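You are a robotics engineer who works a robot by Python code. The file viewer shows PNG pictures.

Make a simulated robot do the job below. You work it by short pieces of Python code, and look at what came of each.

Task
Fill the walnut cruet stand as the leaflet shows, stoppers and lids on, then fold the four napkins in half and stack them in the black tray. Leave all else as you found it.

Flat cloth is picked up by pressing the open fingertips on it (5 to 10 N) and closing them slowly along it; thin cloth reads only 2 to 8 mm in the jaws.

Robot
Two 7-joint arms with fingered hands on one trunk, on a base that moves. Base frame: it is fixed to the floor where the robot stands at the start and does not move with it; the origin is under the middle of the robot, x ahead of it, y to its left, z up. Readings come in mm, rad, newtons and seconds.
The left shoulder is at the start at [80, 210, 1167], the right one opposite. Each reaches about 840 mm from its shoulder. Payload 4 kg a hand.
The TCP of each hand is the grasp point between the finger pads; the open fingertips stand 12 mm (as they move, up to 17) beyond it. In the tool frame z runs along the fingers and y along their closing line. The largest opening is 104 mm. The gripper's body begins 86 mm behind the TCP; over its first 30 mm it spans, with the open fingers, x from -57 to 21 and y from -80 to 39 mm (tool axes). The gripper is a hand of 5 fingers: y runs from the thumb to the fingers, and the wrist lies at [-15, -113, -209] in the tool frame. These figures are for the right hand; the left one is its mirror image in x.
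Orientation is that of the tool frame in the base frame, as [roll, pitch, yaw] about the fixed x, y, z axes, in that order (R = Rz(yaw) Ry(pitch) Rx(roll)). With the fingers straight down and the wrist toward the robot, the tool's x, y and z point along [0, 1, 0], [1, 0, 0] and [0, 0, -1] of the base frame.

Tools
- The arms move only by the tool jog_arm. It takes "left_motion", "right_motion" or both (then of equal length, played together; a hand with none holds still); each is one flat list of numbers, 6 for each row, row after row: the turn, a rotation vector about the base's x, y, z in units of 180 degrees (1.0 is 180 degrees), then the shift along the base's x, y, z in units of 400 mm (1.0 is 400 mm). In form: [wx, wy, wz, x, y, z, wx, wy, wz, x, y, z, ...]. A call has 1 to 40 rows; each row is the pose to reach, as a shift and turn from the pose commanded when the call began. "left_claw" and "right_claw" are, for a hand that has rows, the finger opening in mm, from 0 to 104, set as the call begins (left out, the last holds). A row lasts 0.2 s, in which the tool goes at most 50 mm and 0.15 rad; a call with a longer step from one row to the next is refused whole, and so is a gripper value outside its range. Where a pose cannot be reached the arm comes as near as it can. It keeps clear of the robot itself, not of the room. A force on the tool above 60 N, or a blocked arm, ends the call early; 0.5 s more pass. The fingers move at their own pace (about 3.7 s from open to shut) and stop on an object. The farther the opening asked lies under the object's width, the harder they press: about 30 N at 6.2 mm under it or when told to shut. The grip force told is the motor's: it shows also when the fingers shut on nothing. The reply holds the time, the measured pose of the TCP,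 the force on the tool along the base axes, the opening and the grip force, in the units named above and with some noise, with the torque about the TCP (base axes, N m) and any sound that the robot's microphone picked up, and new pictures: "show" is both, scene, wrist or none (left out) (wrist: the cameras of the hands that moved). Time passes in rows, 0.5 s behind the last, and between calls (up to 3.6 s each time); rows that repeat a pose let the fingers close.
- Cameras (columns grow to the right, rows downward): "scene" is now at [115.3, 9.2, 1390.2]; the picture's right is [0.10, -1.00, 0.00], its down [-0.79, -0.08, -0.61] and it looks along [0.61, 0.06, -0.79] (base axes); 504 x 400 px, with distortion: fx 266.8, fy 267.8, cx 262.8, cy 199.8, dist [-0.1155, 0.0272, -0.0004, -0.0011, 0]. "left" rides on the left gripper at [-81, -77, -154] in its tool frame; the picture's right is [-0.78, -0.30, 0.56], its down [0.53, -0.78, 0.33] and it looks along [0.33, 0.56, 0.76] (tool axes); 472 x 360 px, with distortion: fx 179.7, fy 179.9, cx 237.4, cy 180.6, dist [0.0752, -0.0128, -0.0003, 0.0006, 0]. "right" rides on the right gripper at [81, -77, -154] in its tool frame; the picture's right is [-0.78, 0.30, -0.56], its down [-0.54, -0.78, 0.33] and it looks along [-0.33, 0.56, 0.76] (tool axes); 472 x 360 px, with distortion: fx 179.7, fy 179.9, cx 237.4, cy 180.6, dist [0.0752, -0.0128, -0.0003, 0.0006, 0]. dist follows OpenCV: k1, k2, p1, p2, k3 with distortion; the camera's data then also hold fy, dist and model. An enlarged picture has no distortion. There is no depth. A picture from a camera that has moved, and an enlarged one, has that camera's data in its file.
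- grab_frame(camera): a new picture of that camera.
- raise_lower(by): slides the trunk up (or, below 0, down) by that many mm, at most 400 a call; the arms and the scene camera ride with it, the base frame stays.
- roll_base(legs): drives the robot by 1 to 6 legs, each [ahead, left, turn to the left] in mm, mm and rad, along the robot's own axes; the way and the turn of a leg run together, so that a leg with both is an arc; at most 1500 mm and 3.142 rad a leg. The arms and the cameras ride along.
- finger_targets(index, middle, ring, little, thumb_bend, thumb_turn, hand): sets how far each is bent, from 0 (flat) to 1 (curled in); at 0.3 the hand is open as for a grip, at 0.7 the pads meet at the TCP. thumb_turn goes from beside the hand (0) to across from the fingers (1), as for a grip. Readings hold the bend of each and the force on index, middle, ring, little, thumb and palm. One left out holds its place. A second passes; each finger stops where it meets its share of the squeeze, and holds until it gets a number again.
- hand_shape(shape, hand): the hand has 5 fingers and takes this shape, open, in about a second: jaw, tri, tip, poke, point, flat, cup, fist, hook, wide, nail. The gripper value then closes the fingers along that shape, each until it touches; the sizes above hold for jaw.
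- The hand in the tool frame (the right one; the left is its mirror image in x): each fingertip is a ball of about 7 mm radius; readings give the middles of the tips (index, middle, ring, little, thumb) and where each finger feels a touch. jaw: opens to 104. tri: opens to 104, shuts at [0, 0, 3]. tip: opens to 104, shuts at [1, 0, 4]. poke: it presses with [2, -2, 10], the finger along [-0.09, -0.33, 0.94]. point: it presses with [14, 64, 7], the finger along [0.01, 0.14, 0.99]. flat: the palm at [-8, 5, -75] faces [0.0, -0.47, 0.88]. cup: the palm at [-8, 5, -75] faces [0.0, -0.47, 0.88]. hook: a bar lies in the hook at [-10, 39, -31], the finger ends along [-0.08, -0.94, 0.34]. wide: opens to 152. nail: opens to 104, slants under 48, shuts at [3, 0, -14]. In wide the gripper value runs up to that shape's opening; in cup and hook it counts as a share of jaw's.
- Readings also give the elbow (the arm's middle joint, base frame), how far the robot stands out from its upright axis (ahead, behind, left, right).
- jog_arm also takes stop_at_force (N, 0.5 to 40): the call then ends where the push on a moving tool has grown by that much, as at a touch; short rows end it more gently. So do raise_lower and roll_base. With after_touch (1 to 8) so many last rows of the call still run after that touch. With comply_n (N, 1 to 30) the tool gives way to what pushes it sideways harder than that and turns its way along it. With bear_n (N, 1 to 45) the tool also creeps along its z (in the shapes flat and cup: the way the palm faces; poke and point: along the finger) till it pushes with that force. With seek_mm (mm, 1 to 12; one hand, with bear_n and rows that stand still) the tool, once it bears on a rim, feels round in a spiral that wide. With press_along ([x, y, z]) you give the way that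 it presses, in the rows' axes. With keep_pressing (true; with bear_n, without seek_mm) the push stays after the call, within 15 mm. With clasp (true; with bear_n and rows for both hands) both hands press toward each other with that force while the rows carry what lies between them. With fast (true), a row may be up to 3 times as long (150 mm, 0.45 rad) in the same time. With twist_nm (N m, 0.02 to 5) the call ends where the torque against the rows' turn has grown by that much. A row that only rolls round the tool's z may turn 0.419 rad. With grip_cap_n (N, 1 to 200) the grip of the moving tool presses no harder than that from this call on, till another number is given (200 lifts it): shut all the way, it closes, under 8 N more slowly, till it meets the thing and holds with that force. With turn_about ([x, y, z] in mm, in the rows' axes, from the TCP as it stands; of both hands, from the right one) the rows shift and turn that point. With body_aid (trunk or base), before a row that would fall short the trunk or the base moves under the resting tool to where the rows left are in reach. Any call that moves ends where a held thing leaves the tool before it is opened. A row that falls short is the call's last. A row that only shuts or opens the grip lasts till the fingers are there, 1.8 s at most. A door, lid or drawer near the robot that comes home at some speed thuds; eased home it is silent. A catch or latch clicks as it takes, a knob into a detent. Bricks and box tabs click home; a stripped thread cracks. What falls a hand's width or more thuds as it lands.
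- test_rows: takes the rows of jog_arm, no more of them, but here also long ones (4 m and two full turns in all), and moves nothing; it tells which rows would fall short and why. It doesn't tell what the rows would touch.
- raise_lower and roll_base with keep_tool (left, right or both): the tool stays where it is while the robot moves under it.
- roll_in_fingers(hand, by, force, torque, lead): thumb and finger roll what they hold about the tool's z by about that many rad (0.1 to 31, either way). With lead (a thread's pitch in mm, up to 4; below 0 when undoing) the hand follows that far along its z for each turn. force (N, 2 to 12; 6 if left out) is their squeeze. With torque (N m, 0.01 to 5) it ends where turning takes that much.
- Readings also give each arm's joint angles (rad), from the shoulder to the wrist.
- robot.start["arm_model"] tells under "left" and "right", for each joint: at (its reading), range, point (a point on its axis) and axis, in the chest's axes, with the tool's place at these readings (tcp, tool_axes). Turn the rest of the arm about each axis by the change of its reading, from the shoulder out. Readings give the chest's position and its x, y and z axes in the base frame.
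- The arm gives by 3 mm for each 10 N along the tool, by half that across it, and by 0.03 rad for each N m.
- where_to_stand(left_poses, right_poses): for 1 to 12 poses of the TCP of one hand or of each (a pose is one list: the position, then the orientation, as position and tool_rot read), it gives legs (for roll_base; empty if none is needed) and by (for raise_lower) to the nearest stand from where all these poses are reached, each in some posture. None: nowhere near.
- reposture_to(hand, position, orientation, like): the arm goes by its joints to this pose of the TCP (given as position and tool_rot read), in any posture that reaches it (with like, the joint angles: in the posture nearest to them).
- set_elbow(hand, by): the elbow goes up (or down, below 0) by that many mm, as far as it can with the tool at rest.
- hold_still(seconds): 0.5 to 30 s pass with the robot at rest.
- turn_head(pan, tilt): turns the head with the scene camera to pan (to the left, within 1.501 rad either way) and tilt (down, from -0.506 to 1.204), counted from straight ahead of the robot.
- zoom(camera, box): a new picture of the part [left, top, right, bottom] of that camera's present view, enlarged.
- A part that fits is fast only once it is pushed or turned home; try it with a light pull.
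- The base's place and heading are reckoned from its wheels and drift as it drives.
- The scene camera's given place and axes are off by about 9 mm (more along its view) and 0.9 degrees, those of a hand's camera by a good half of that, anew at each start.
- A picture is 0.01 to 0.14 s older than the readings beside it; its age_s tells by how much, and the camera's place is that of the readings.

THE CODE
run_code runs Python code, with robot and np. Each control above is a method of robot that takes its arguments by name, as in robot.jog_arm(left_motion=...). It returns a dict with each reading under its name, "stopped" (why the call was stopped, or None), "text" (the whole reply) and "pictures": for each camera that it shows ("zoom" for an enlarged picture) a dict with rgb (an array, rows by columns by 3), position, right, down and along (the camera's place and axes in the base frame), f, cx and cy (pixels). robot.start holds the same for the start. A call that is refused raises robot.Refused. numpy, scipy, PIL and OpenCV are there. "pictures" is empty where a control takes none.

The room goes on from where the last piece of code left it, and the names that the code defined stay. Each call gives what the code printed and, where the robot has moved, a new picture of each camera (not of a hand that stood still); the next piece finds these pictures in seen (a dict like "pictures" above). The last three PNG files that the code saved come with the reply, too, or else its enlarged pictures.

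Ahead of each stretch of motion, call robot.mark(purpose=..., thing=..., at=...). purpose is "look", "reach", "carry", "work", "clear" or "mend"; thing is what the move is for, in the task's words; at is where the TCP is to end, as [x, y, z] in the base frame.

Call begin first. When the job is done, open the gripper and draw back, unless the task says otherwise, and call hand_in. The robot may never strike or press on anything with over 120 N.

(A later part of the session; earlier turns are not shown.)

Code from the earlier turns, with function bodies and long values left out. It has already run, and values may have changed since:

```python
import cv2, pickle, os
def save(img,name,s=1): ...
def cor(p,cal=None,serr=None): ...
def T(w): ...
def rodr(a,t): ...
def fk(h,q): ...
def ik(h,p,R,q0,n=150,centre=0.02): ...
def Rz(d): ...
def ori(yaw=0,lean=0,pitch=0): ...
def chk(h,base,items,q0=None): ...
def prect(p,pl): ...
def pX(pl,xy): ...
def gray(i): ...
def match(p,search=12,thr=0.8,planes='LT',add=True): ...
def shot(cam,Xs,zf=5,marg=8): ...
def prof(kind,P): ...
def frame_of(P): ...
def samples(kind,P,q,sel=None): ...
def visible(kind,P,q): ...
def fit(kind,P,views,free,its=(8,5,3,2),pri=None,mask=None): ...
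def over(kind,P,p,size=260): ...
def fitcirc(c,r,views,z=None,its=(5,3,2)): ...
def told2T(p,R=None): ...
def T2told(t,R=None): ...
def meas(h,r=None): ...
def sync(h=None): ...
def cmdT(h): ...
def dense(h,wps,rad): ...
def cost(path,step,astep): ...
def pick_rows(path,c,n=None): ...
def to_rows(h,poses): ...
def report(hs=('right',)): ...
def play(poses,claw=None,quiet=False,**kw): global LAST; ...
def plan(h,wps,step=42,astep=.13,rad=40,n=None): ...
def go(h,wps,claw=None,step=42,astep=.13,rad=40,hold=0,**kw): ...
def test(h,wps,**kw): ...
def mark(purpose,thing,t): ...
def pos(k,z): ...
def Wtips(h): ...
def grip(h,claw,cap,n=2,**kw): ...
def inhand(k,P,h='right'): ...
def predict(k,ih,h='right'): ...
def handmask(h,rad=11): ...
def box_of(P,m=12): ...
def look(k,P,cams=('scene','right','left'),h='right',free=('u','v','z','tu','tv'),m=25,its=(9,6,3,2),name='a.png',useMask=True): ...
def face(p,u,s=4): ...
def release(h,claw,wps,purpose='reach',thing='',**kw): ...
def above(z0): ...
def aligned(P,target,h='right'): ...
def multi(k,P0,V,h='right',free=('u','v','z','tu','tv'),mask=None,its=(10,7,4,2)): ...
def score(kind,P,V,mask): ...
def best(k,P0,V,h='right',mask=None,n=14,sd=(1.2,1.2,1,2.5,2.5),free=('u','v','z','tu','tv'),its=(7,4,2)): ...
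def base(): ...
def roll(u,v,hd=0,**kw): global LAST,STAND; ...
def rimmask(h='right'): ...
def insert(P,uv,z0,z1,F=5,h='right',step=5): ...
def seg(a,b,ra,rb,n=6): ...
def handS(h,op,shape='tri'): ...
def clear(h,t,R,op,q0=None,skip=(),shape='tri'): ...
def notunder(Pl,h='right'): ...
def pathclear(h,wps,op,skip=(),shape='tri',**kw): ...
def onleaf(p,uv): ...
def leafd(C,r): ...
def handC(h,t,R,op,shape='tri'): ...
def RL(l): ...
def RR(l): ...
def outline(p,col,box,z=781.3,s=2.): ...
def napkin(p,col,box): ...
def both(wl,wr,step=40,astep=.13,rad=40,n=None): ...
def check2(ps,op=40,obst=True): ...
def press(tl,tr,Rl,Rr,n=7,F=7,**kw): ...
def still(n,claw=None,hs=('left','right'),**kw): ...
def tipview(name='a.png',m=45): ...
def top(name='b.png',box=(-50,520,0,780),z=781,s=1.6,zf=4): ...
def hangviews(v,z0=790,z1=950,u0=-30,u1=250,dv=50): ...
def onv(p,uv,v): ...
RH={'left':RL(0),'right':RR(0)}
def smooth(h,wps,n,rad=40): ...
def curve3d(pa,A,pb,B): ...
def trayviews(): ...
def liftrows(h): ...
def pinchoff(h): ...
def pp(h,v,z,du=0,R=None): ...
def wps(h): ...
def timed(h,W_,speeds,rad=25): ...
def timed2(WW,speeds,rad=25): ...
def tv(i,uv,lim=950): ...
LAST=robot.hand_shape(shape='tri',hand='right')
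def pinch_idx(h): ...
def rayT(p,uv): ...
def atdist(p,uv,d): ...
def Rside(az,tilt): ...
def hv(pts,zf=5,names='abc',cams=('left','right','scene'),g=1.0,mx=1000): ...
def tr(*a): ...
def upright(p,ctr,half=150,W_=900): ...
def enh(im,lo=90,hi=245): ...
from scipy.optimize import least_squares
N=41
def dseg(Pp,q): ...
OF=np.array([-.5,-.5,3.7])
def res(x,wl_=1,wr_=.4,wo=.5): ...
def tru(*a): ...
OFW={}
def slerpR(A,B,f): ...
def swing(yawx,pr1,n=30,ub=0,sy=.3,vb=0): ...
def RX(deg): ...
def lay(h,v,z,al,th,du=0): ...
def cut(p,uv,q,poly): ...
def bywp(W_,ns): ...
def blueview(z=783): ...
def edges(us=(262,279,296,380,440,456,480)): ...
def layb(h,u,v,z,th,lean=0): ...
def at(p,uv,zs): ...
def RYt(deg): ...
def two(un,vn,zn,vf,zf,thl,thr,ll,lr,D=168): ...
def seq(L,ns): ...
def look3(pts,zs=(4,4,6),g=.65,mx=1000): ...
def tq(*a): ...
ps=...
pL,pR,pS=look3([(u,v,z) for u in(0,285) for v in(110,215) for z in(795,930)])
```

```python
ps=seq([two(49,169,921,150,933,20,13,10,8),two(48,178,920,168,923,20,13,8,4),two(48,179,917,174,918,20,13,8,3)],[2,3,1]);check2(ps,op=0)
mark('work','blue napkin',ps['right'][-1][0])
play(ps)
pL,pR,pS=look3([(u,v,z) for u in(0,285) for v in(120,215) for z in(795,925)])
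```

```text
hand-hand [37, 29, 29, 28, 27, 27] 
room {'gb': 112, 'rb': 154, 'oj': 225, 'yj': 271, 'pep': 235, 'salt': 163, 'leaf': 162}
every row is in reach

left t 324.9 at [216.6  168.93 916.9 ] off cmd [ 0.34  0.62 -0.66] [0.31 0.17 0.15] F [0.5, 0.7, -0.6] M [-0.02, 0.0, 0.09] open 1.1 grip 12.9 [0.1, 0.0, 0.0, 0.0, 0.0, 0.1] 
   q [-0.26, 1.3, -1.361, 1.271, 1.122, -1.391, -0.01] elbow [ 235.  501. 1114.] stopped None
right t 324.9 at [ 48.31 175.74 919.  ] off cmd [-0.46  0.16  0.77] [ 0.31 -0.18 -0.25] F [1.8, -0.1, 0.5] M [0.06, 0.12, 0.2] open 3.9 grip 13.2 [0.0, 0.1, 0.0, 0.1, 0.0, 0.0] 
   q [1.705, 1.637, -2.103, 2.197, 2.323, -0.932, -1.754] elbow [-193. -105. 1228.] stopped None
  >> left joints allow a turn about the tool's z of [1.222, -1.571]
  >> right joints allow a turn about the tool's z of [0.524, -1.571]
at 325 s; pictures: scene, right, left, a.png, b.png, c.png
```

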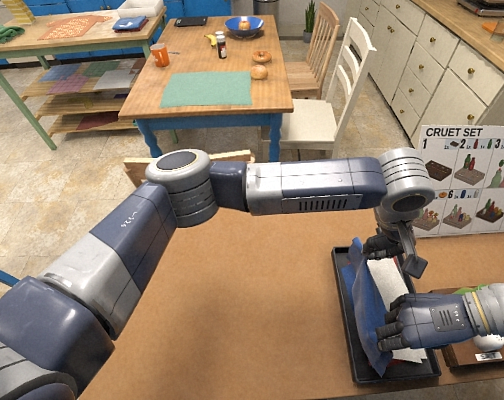

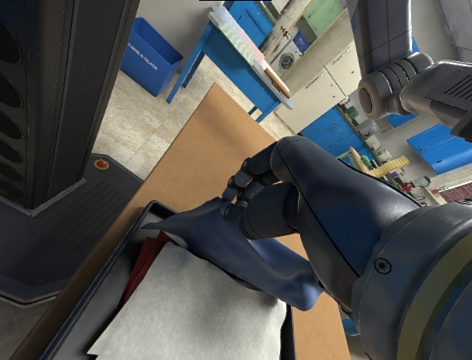

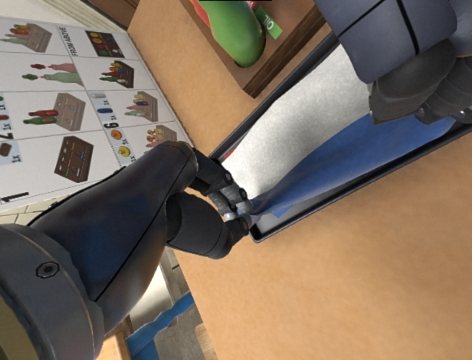

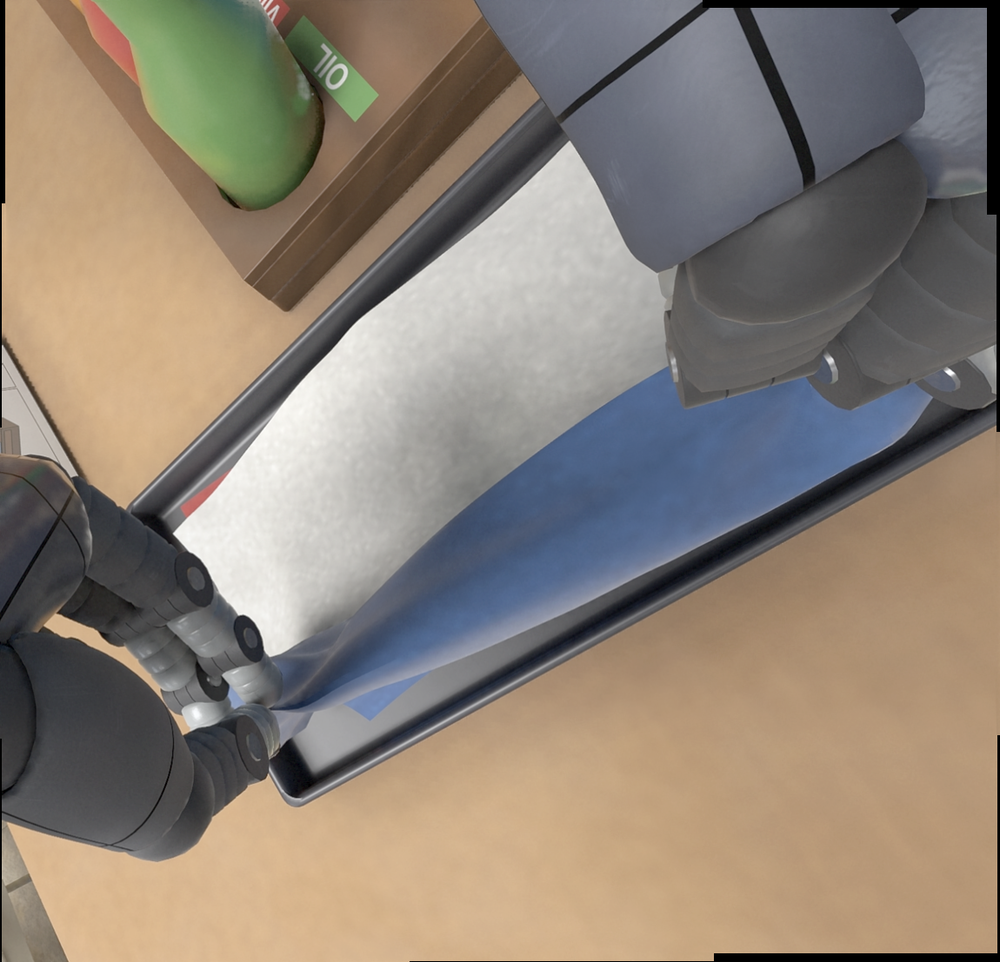

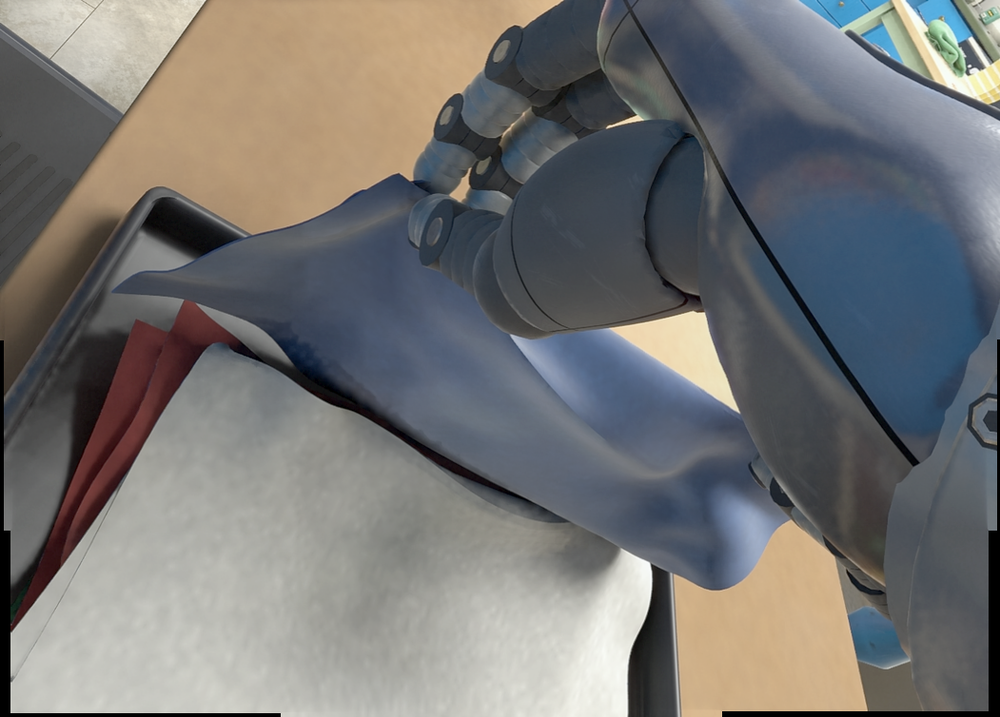

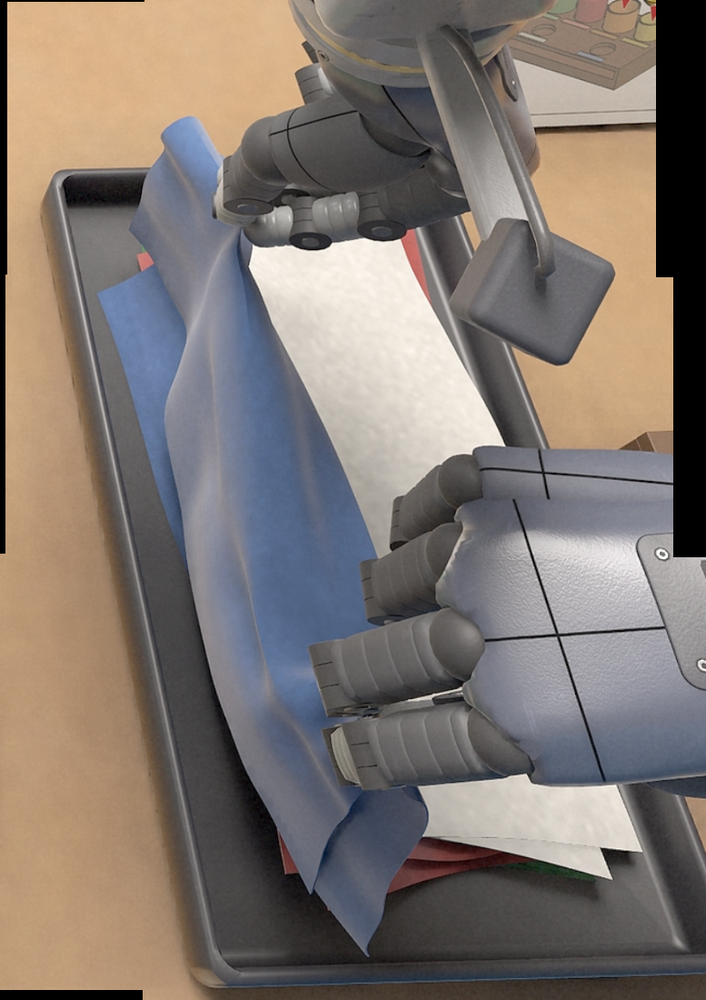

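```python
print('near bottom',tq((pR,(112,292)),(pS,(366,955))))
print('near top',at(pS,(310,893),(805,815,825)))
print('far bottom',tq((pL,(370,720)),(pS,(97,292))))
print('far top',at(pS,(129,231),(812,822,832)),tq((pL,(305,727)),(pS,(129,231))))
for uv in[(130,400),(160,500),(183,560)]: print(uv,at(pS,uv,(790,800)))
print(meas('left')[0]+meas('left')[1]@OFW['left'],meas('right')[0]+meas('right')[1]@OFW['right'])
```

```text
near bottom (array([ -5.9, 162.9, 817.9]), [0.3, 0.3])
near top [[12.0, 172.0, 805.0], [11.0, 175.0, 815.0], [11.0, 179.0, 825.0]]
far bottom (array([236.5, 193.1, 786.9]), [0.2, 0.2])
far top [[254.0, 181.0, 812.0], [250.0, 185.0, 822.0], [245.0, 188.0, 832.0]] (array([254.6, 180.9, 811.8]), [0.4, 0.4])
(130, 400) [[187.0, 190.0, 790.0], [184.0, 194.0, 800.0]]
(160, 500) [[146.0, 187.0, 790.0], [144.0, 191.0, 800.0]]
(183, 560) [[123.0, 184.0, 790.0], [121.0, 187.0, 800.0]]
[216.25 174.62 917.37] [ 47.56 179.17 917.78]
at 325 s; pictures: none, as the robot has not moved
```

```python
sync()
(tl,Rl0),(tr_,Rr0)=cmdT('left'),cmdT('right')
pl0,pr0=tl+Rl0@OFW['left'],tr_+Rr0@OFW['right'];d0=pl0-pr0
def sdir(e0,e1,f):
    e0,e1=e0/np.linalg.norm(e0),e1/np.linalg.norm(e1);an=np.arccos(e0@e1);return (np.sin((1-f)*an)*e0+np.sin(f*an)*e1)/np.sin(an)
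def down(pr1,az,ry,n=30,D=166):
    ps={'left':[],'right':[]}
    # lift out of the tray first
    dA=np.array([164,0,32.]);prA=pr0+[4,12,34]
    for f in(.12,.35,.65,1):
        p=pr0+(prA-pr0)*f;ps['right'].append((p-Rr0@OFW['right'],Rr0));ps['left'].append((p+sdir(d0,dA,f)*167.5-Rl0@OFW['left'],Rl0))
    a=np.radians(az+180);d1=np.array([np.sin(.31)*np.cos(a),np.sin(.31)*np.sin(a),-np.cos(.31)])
    w=np.minimum(1,(n-np.arange(n)-.4)/3.5)
    for s in np.cumsum(w)/w.sum():
        f=max(0,(s-.15)/.85);g=1-(1-s)**2
        Rl_=slerpR(Rl0,Rside(az,18),f);Rr_=slerpR(Rr0,Rz(ry)@RH['right'],s);p=prA+(np.array(pr1)-prA)*np.array([s,g,g])
        ps['right'].append((p-Rr_@OFW['right'],Rr_));ps['left'].append((p+sdir(dA,d1,f)*D-Rl_@OFW['left'],Rl_))
    return ps
for pr1_,az,ry in(((200,350,1080),-140,25),((220,350,1080),-130,30),((220,350,1070),-125,40)):
    ps=down(pr1_,az,ry,26);print(pr1_,az,ry);check2(ps,op=0)
print(np.array([p[0] for p in ps['left']])[::3].round())
```

```text
(200, 350, 1080) -140 25
hand-hand [30, 36, 45, 56, 54, 54, 53, 52, 51, 50, 51, 52, 54, 58, 62, 66, 70, 74, 79, 84, 88, 92, 97, 102, 107, 113, 119, 124, 127, 128] 
room {'gb': 117, 'rb': 139, 'oj': 193, 'yj': 223, 'pep': 183, 'salt': 168, 'leaf': 173}
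every row is in reach

(220, 350, 1080) -130 30
hand-hand [30, 36, 45, 56, 54, 54, 53, 52, 50, 49, 49, 50, 52, 55, 59, 62, 66, 70, 75, 80, 84, 89, 94, 99, 105, 112, 119, 125, 128, 130] 
room {'gb': 117, 'rb': 138, 'oj': 193, 'yj': 222, 'pep': 183, 'salt': 168, 'leaf': 173}
every row is in reach

(220, 350, 1070) -125 40
hand-hand [30, 36, 45, 56, 54, 54, 53, 52, 49, 48, 47, 48, 50, 53, 56, 60, 64, 68, 73, 78, 82, 86, 91, 97, 104, 110, 118, 123, 127, 128] 
room {'gb': 117, 'rb': 137, 'oj': 192, 'yj': 222, 'pep': 183, 'salt': 168, 'leaf': 173}
every row is in reach

[[ 216.  171.  925.]
 [ 216.  185.  983.]
 [ 236.  222. 1010.]
 [ 260.  261. 1006.]
 [ 277.  298.  990.]
 [ 287.  329.  972.]
 [ 288.  354.  954.]
 [ 282.  372.  937.]
 [ 271.  384.  923.]
 [ 258.  389.  914.]]
at 325 s; pictures: scene
```

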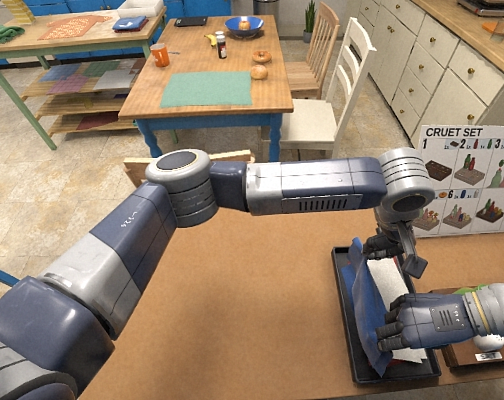

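```python
ps=down((220,350,1075),-125,40,26)
mark('mend','blue napkin',ps['left'][-1][0])
play(ps)
pL,pR,pS=look3([(u,v,z) for u in(150,310) for v in(270,420) for z in(810,1060)],g=.75)
```

```text
left t 329.2 at [287.69 360.71 954.6 ] off cmd [ 33.24 -28.9   37.75] [ 22.61 -27.68 -24.09] F [0.6, -0.5, -1.1] M [-0.1, -0.16, -0.1] open 1.3 grip 12.7 [0.0, 0.0, 0.1, 0.0, 0.0, 0.1] 
   q [0.639, 0.822, -1.03, 1.559, 1.492, -1.428, -0.08] elbow [140. 712. 986.] stopped stopped in row 20 (left hand): the held thing left the tool; the commanded pose is now the measured one
right t 329.2 at [ 162.98  328.69 1061.4 ] off cmd [-59.65 -19.54 -15.52] [  4.78   0.71 -13.99] F [0.3, 1.4, 1.9] M [-0.34, -0.1, 0.18] open 3.7 grip 12.3 [0.0, 0.0, 0.0, 0.1, 0.1, 0.0] 
   q [0.696, 1.792, -1.487, 1.855, 2.424, -1.189, -1.122] elbow [  87.  -51. 1262.] stopped stopped in row 20 (left hand): the held thing left the tool; the commanded pose is now the measured one
  >> left joints allow a turn about the tool's z of [1.571, -3.142]
  >> right joints allow a turn about the tool's z of [0.0, -2.094]
  >> stopped in row 20 (left hand) the held thing left the tool; the commanded pose is now the measured one
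at 331 s; pictures: scene, right, left, a.png, b.png, c.png
```

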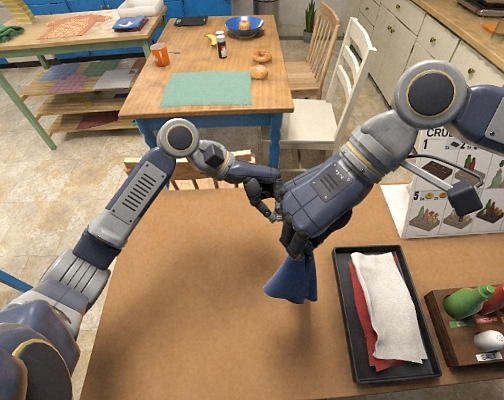

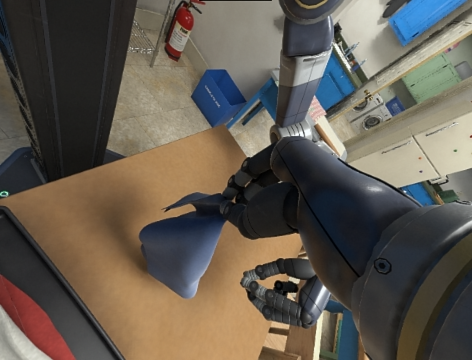

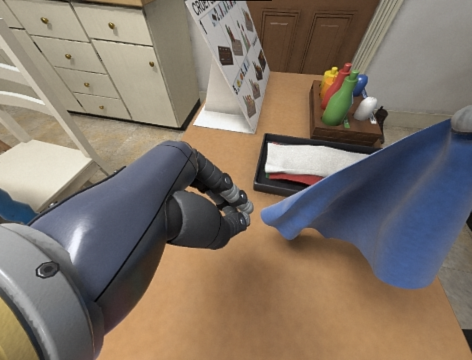

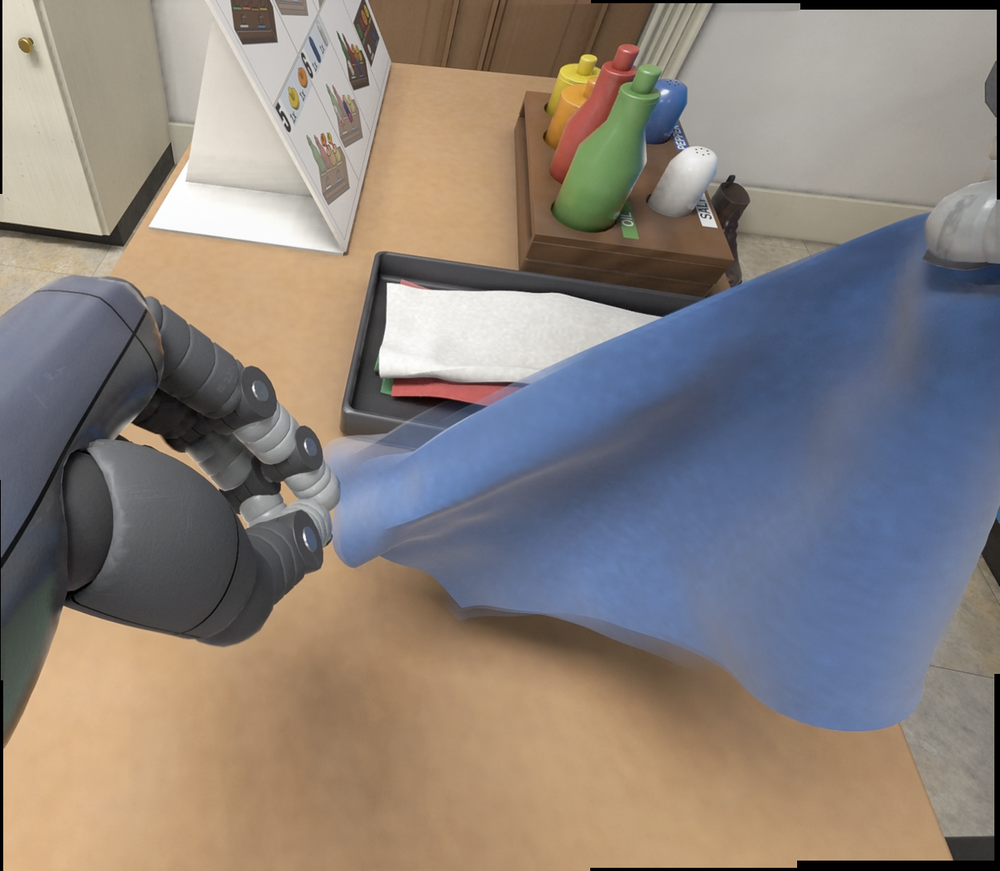

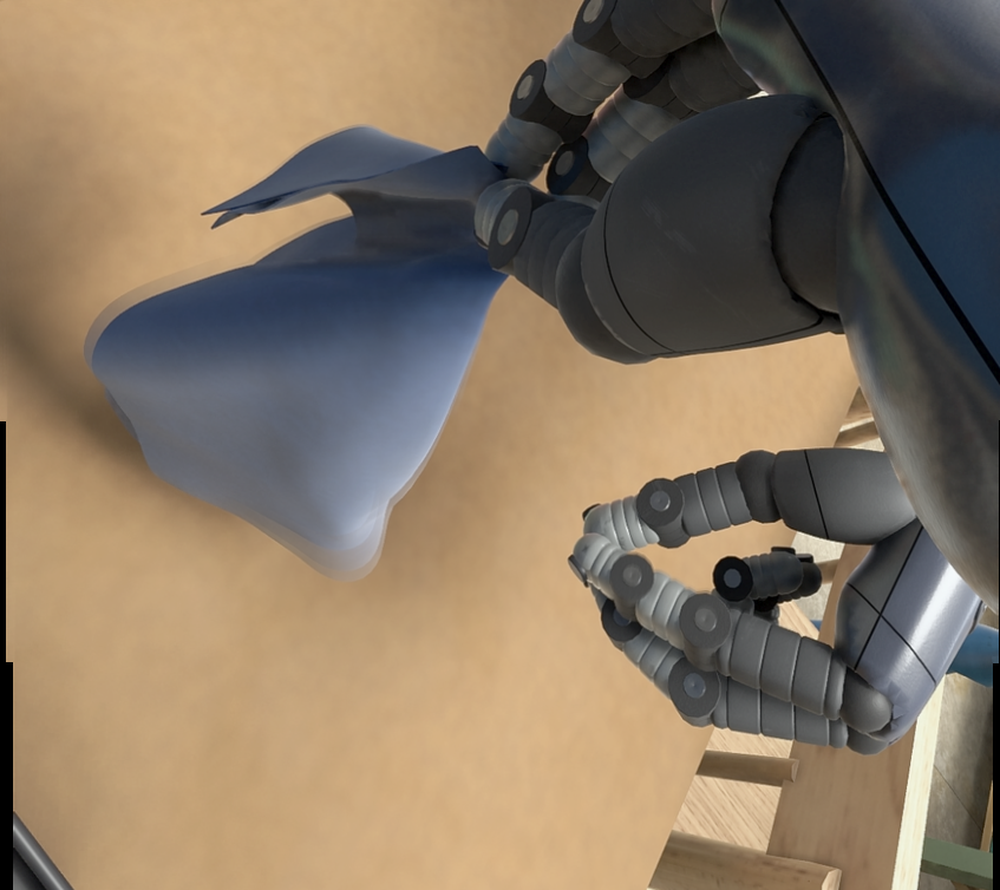

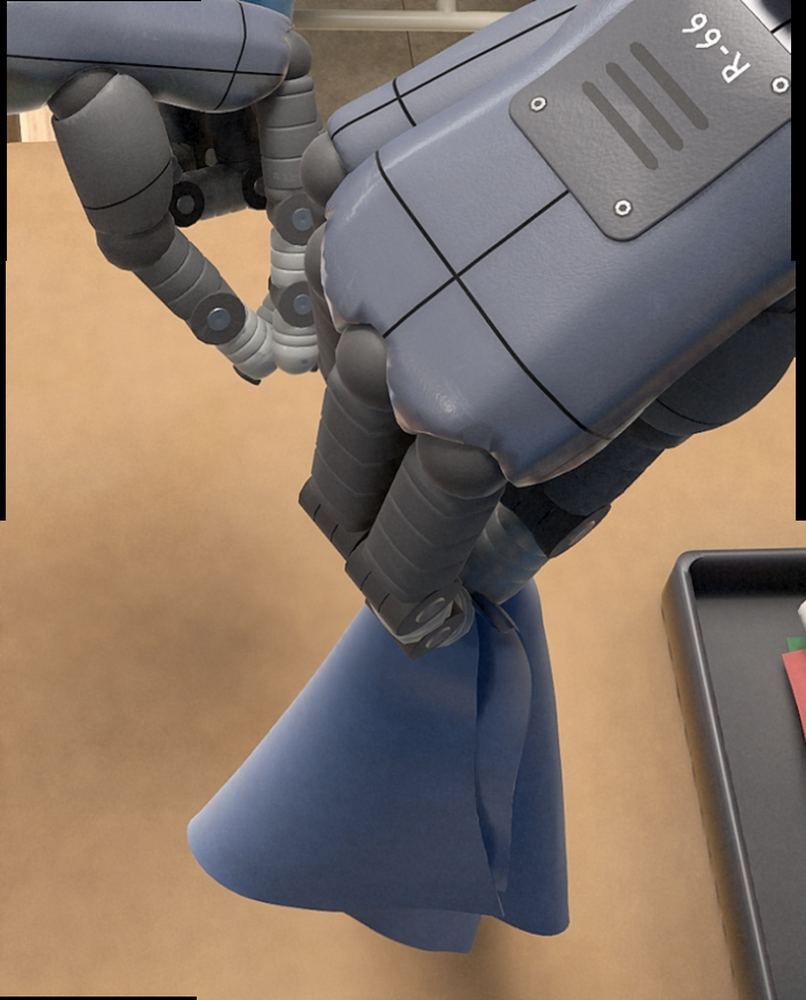

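```python
sync()
P0=meas('right')[0]+meas('right')[1]@OFW['right'];print(P0)
pts=[(u,v,z) for u in(90,250) for v in(260,410) for z in(800,950)]
pL,pR,pS=look3(pts,(5,6,6),g=.7)
print([T(cor(p)['position']).round() for p in(pL,pR,pS)],LAST['time'] if 'time' in LAST else '')
```

```text
[ 160.85  331.2  1059.68]
[array([ 272.,  445., 1119.]), array([ 132.,  210., 1205.]), array([ -15.,  393., 1408.])]
at 335 s; pictures: a.png, b.png, c.png
```

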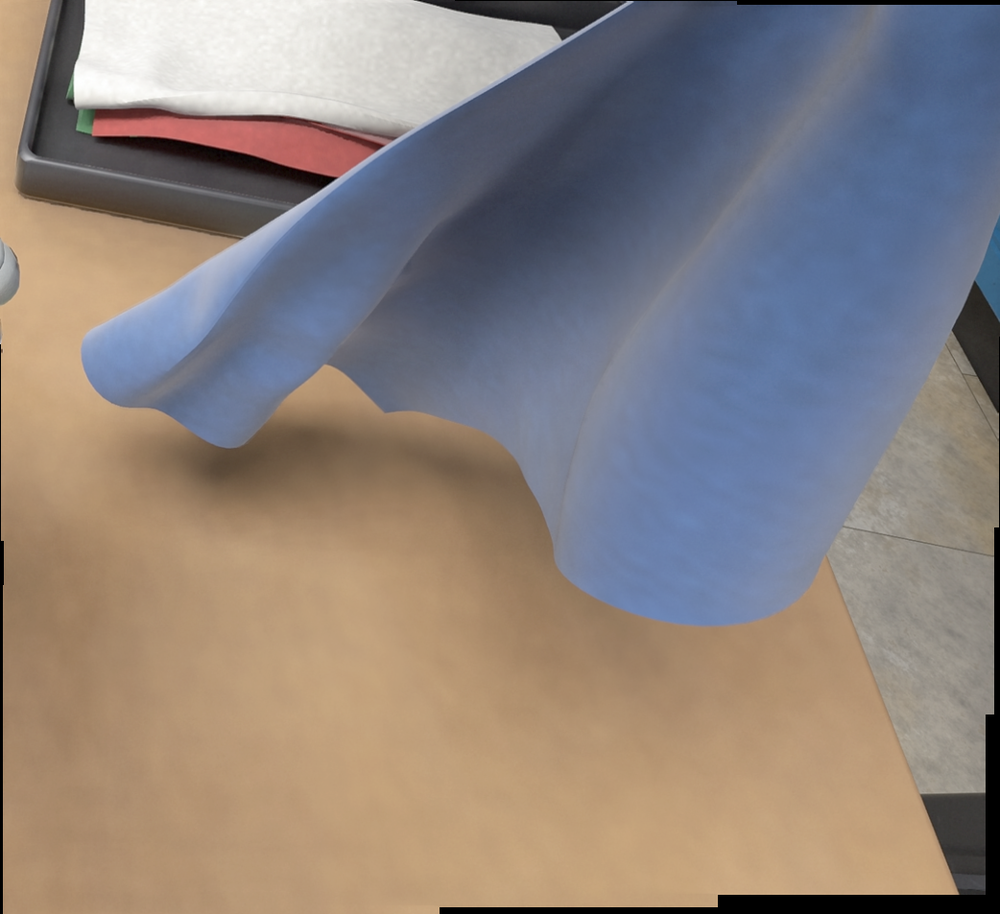

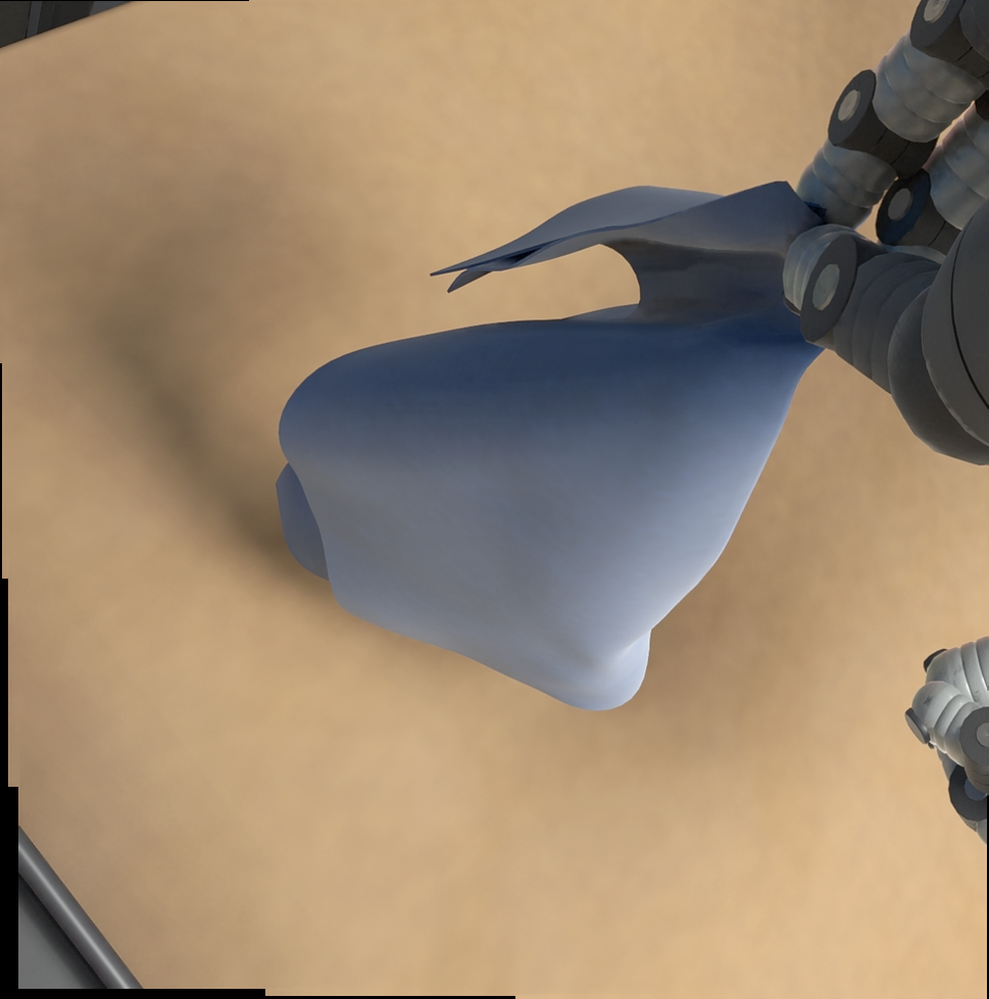

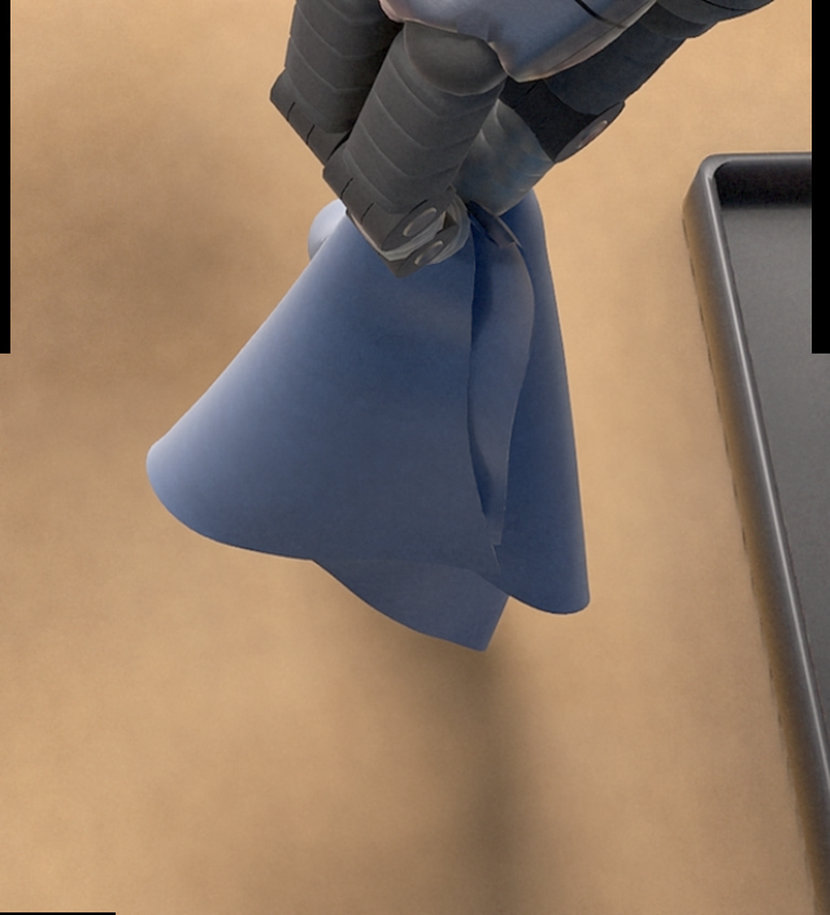

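```python
B0=(pL,pR,pS)
def D0(X): return round(float(np.linalg.norm(X-P0)))
for nm,a_ in(('left corner',((pL,(387,412)),(pS,(485,650)))),('left corner/R',((pL,(387,412)),(pR,(277,483)))),('R/S',((pR,(277,483)),(pS,(485,650)))),('flute',((pL,(85,350)),(pR,(615,708)))),('flute2',((pL,(235,446)),(pS,(310,250))))):
    X,e=tq(*a_);print(nm,X,e,D0(X))
for uv in[(85,350),(100,395),(150,408),(235,446),(275,410),(327,365),(387,412)]:
    o,v=rayT(pL,np.array(uv)/pL['s']);b=(o-P0)@v;c_=(o-P0)@(o-P0);print(uv,[np.round(o+v*(-b+np.sqrt(b*b-c_+d*d))).tolist() for d in(220,235,255)])
for uv in[(645,660),(600,710),(540,692),(460,652),(345,607),(328,570),(290,460),(277,483)]:
    o,v=rayT(pR,np.array(uv)/pR['s']);b=(o-P0)@v;c_=(o-P0)@(o-P0);print('R',uv,[np.round(o+v*(-b+np.sqrt(b*b-c_+d*d))).tolist() for d in(220,235,255)])
```

```text
left corner [136.8 297.8 815.8] [0.5, 0.5] 247
left corner/R [137.  298.2 815.9] [0.4, 0.4] 247
R/S [137.1 297.6 816.6] [0.3, 0.3] 247
flute [249.1 321.4 862.4] [1.0, 1.0] 216
flute2 [214.4 349.4 898. ] [6.4, 6.4] 171
(85, 350) [[250.0, 319.0, 859.0], [248.0, 311.0, 842.0], [246.0, 301.0, 821.0]]
(100, 395) [[243.0, 332.0, 856.0], [241.0, 325.0, 839.0], [239.0, 315.0, 817.0]]
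(150, 408) [[226.0, 330.0, 850.0], [223.0, 323.0, 833.0], [220.0, 314.0, 812.0]]
(235, 446) [[197.0, 334.0, 843.0], [193.0, 327.0, 827.0], [188.0, 319.0, 806.0]]
(275, 410) [[184.0, 318.0, 841.0], [180.0, 311.0, 826.0], [173.0, 302.0, 807.0]]
(327, 365) [[167.0, 298.0, 842.0], [162.0, 291.0, 828.0], [155.0, 281.0, 810.0]]
(387, 412) [[148.0, 310.0, 841.0], [142.0, 304.0, 827.0], [133.0, 295.0, 809.0]]
R (645, 660) [[247.0, 339.0, 857.0], [252.0, 344.0, 843.0], [258.0, 351.0, 825.0]]
R (600, 710) [[247.0, 320.0, 858.0], [252.0, 324.0, 843.0], [258.0, 330.0, 824.0]]
R (540, 692) [[231.0, 311.0, 852.0], [236.0, 315.0, 837.0], [241.0, 321.0, 818.0]]
R (460, 652) [[207.0, 302.0, 847.0], [211.0, 306.0, 831.0], [215.0, 311.0, 811.0]]
R (345, 607) [[176.0, 287.0, 845.0], [178.0, 290.0, 829.0], [181.0, 294.0, 808.0]]
R (328, 570) [[165.0, 289.0, 844.0], [167.0, 292.0, 828.0], [169.0, 297.0, 807.0]]
R (290, 460) [[134.0, 298.0, 844.0], [134.0, 301.0, 828.0], [134.0, 306.0, 807.0]]
R (277, 483) [[137.0, 291.0, 845.0], [137.0, 295.0, 829.0], [137.0, 300.0, 808.0]]
at 335 s; pictures: none, as the robot has not moved
```

```python
R=Rside(-106,17);G=np.array([215,321,884.])-R@OF;pre=G-66*R[:,2];print(pre,G)
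wl=[(np.array([280,395,930.]),slerpR(cmdT('left')[1],R,.55)),(pre,R)]
p1=smooth('left',wl,12,40);p2=p1+[(pre+(G-pre)*f,R) for f in(.33,.66,1)]
print(np.array([p[0] for p in p1])[::2].round())
check2({'left':p2,'right':[cmdT('right')]*len(p2)},op=76)
```

```text
[233.89 385.08 903.9 ] [216.5 324.4 884.6]
[[287. 362. 954.]
 [285. 371. 947.]
 [282. 384. 937.]
 [271. 392. 926.]
 [250. 389. 913.]
 [236. 386. 905.]]
hand-hand [78, 83, 92, 104, 115, 124, 131, 136, 134, 132, 131, 131, 112, 94, 76] 
room {'gb': 146, 'rb': 164, 'oj': 230, 'yj': 268, 'pep': 257, 'salt': 221, 'leaf': 288}
every row is in reach
at 335 s; pictures: scene
```

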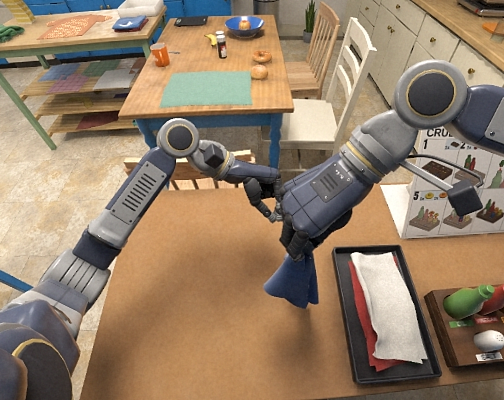

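```python
print('side flute',at(pL,(700,625),(870,885,900)),at(pL,(556,555),(850,865,880)),at(pS,(148,460),(870,885,900)))
mark('mend','blue napkin',pre)
play({'left':p1},claw=70)
pts=[(u,v,z) for u in(125,265) for v in(280,360) for z in(800,940)]
qL=shot('left',pts,6,4);UL=upright(qL,(205,320,865),95);save(255*(UL[0]/255.)**.75,'a.png')
qR=shot('right',pts,6,4);UR=upright(qR,(200,315,850),85);save(255*(UR[0]/255.)**.7,'b.png')
UL0=upright(B0[0],(195,320,850),85);save(255*(UL0[0]/255.)**.7,'c.png')
print(T(cor(qL)['position']),meas('right')[0]+meas('right')[1]@OFW['right'])
```

```text
side flute [[87.0, 365.0, 870.0], [98.0, 370.0, 885.0], [109.0, 375.0, 900.0]] [[108.0, 348.0, 850.0], [117.0, 354.0, 865.0], [126.0, 359.0, 880.0]] [[173.0, 388.0, 870.0], [168.0, 388.0, 885.0], [163.0, 388.0, 900.0]]
left t 338.9 at [233.48 383.29 904.3 ] off cmd [-0.41 -1.79  0.4 ] [ 0.12 -0.24  0.08] F [1.2, -1.1, -2.1] M [-0.31, -0.47, -0.33] open 69.7 grip 0.0 [0.0, 0.0, 0.0, 0.0, 0.1, 0.0] 
   q [1.312, -0.347, -0.829, 1.852, 1.08, -1.576, -0.148] elbow [-96. 494. 921.] stopped None
  >> left joints allow a turn about the tool's z of [2.967, -3.316]
[ 194.3   521.38 1022.69] [ 160.38  330.17 1059.38]
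at 339 s; pictures: scene, left, a.png, b.png, c.png
```

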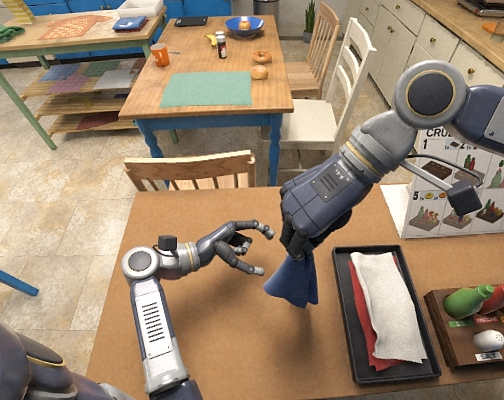

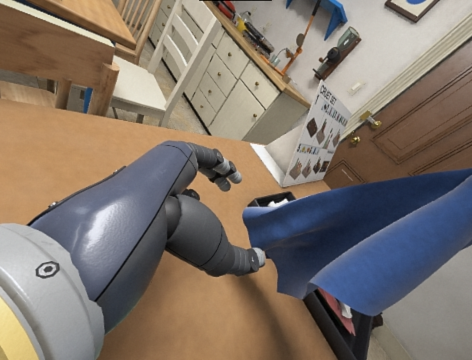

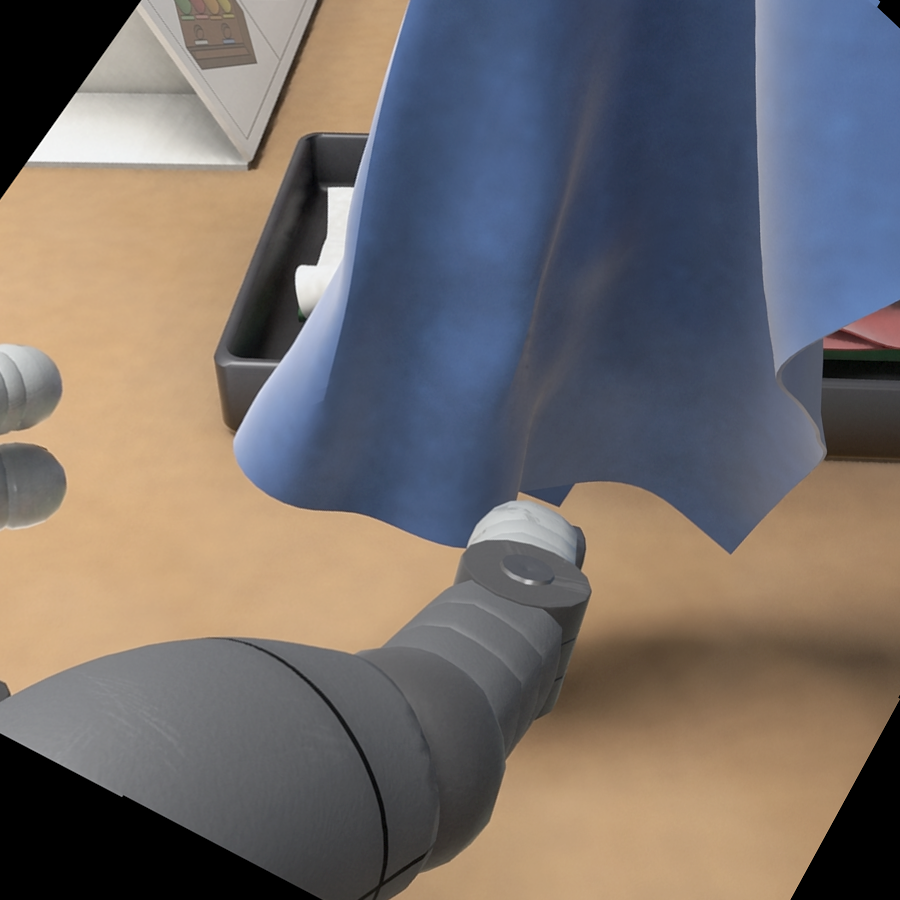

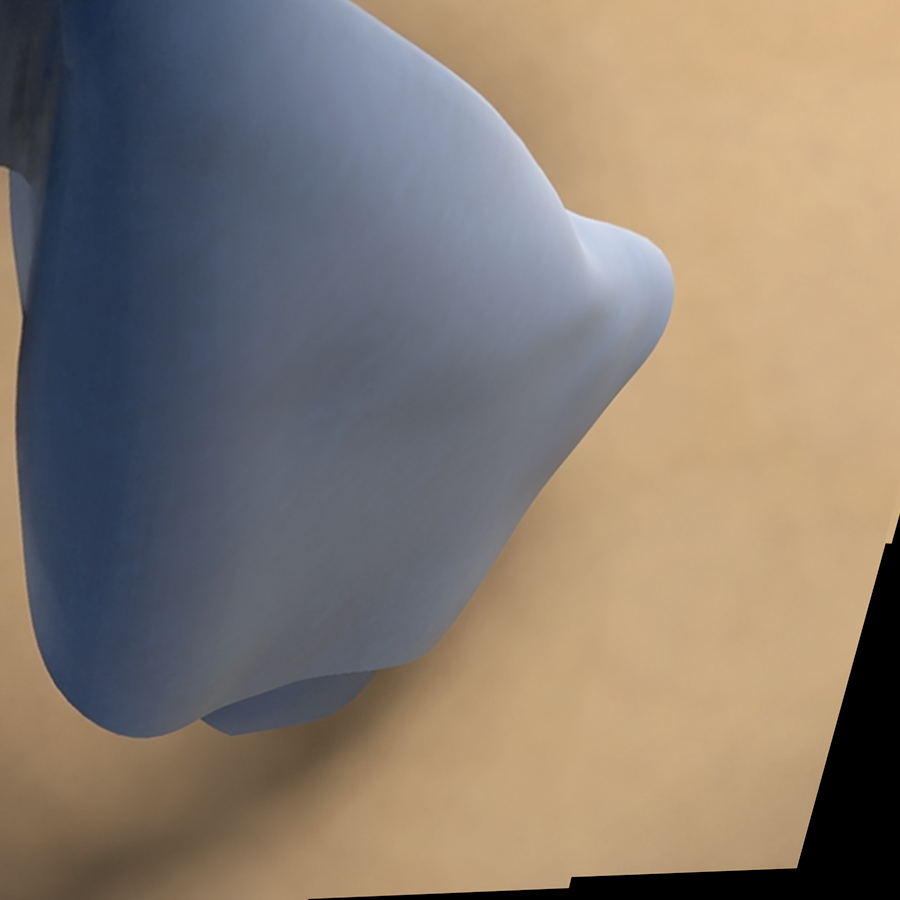

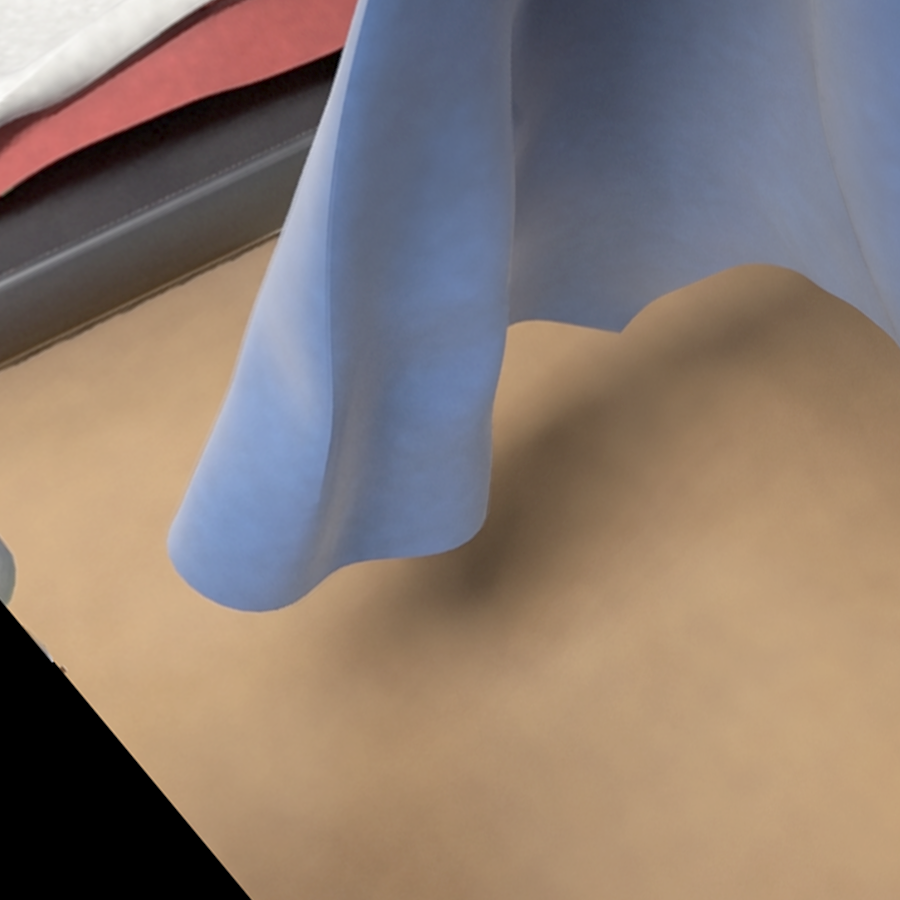

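```python
P0=meas('right')[0]+meas('right')[1]@OFW['right']
XL,e=tru((UL,(731,553)),(UL0,(620,332)),(UR,(232,736)));print('left corner',XL,e,D0(XL))
XR,e=tru((UL,(560,507)),(UR,(422,659)));print('right corner',XR,e,D0(XR))
ctrl=np.array([XL,(160,292,828),(182,315,836),(197,334,843),(226,330,850),(243,332,856),(250,320,859),(231,311,852),(209,304,838),XR],float)
sc=np.r_[0,np.cumsum(np.linalg.norm(np.diff(ctrl,axis=0),axis=1))];X0=np.c_[[np.interp(np.linspace(0,sc[-1],N),sc,ctrl[:,k]) for k in range(3)]].T
LW=244;sv=np.linspace(-LW/2,LW/2,N)
obs=[(UL,[(700,527),(660,497),(620,483),(580,482),(540,488)],(0,14)),(UL,[(466,548),(420,538),(380,521),(345,512),(305,508),(270,494),(243,473),(233,448)],(12,30)),(UL,[(525,493),(545,501)],(32,41)),
     (UL0,[(575,324),(535,320),(508,326)],(0,12)),(UL0,[(487,515),(480,532),(450,550),(400,558),(350,564),(320,583),(290,603),(255,611),(210,600),(178,572),(168,545)],(10,30)),
     (UR,[(660,248),(674,285),(660,335),(600,415),(535,500),(480,585),(440,642)],(20,41)),(UR,[(290,727),(335,715),(372,674)],(0,12))]
def res(x,wr_):
    X=x[:-1].reshape(N,3);L=x[-1];r=[(np.linalg.norm(np.diff(X,axis=0),axis=1)-LW/(N-1))*3,(np.linalg.norm(X-P0,axis=1)-np.hypot(L,sv))*wr_,np.diff(X,2,axis=0).ravel()*.25,X[0]-XL,(X[-1]-XR)*.7]
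    for U_,pts,k in obs:
        Pp=U_[2](X[k[0]:k[1]]);r.append([dseg(Pp,np.array(q))/5 for q in pts])
    r.append(np.maximum(233-UL[2](X)[:,0],0)/4);return np.concatenate(r)
for wr_ in(.4,.12):
    so=least_squares(res,np.r_[X0.ravel(),215],args=(wr_,),max_nfev=120);X=so.x[:-1].reshape(N,3)
    print(wr_,'cost',round(so.cost,1),'L',so.x[-1].round(),'mid',X[20].round(),'len',np.linalg.norm(np.diff(X,axis=0),axis=1).sum().round())
XB=X;print(np.c_[sv,X][9:33].round())
ims=[]
for U_ in(UL,UL0,UR):
    im=(255*(U_[0]/255.)**.7).astype(np.uint8).copy()
    for i,q in enumerate(U_[2](X)): cv2.circle(im,(int(q[0]),int(q[1])),7 if i==20 else 3,(255,0,0) if i==20 else (255,255,0),-1)
    ims.append(im[180:780,130:780])
save(np.hstack(ims),'a.png',.8)
```

```text
left corner [137.56 298.34 817.54] [1.2, 1.2, 0.7] 245
right corner [177.95 289.22 823.66] [1.0, 1.0] 240
0.4 cost 27.0 L 211.0 mid [228. 335. 860.] len 249.0
0.12 cost 20.0 L 210.0 mid [226. 335. 860.] len 249.0
[[-67. 181. 304. 843.]
 [-61. 185. 309. 845.]
 [-55. 187. 314. 847.]
 [-49. 190. 320. 848.]
 [-43. 192. 325. 849.]
 [-37. 194. 331. 850.]
 [-30. 197. 336. 852.]
 [-24. 202. 339. 854.]
 [-18. 208. 339. 856.]
 [-12. 214. 338. 857.]
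 [ -6. 220. 336. 859.]
 [  0. 226. 335. 860.]
 [  6. 232. 336. 861.]
 [ 12. 238. 336. 861.]
 [ 18. 244. 333. 862.]
 [ 24. 248. 329. 863.]
 [ 30. 251. 323. 864.]
 [ 37. 251. 317. 863.]
 [ 43. 247. 313. 861.]
 [ 49. 243. 310. 858.]
 [ 55. 237. 308. 856.]
 [ 61. 232. 306. 853.]
 [ 67. 227. 305. 850.]
 [ 73. 221. 304. 847.]]
at 339 s; pictures: a.png
```

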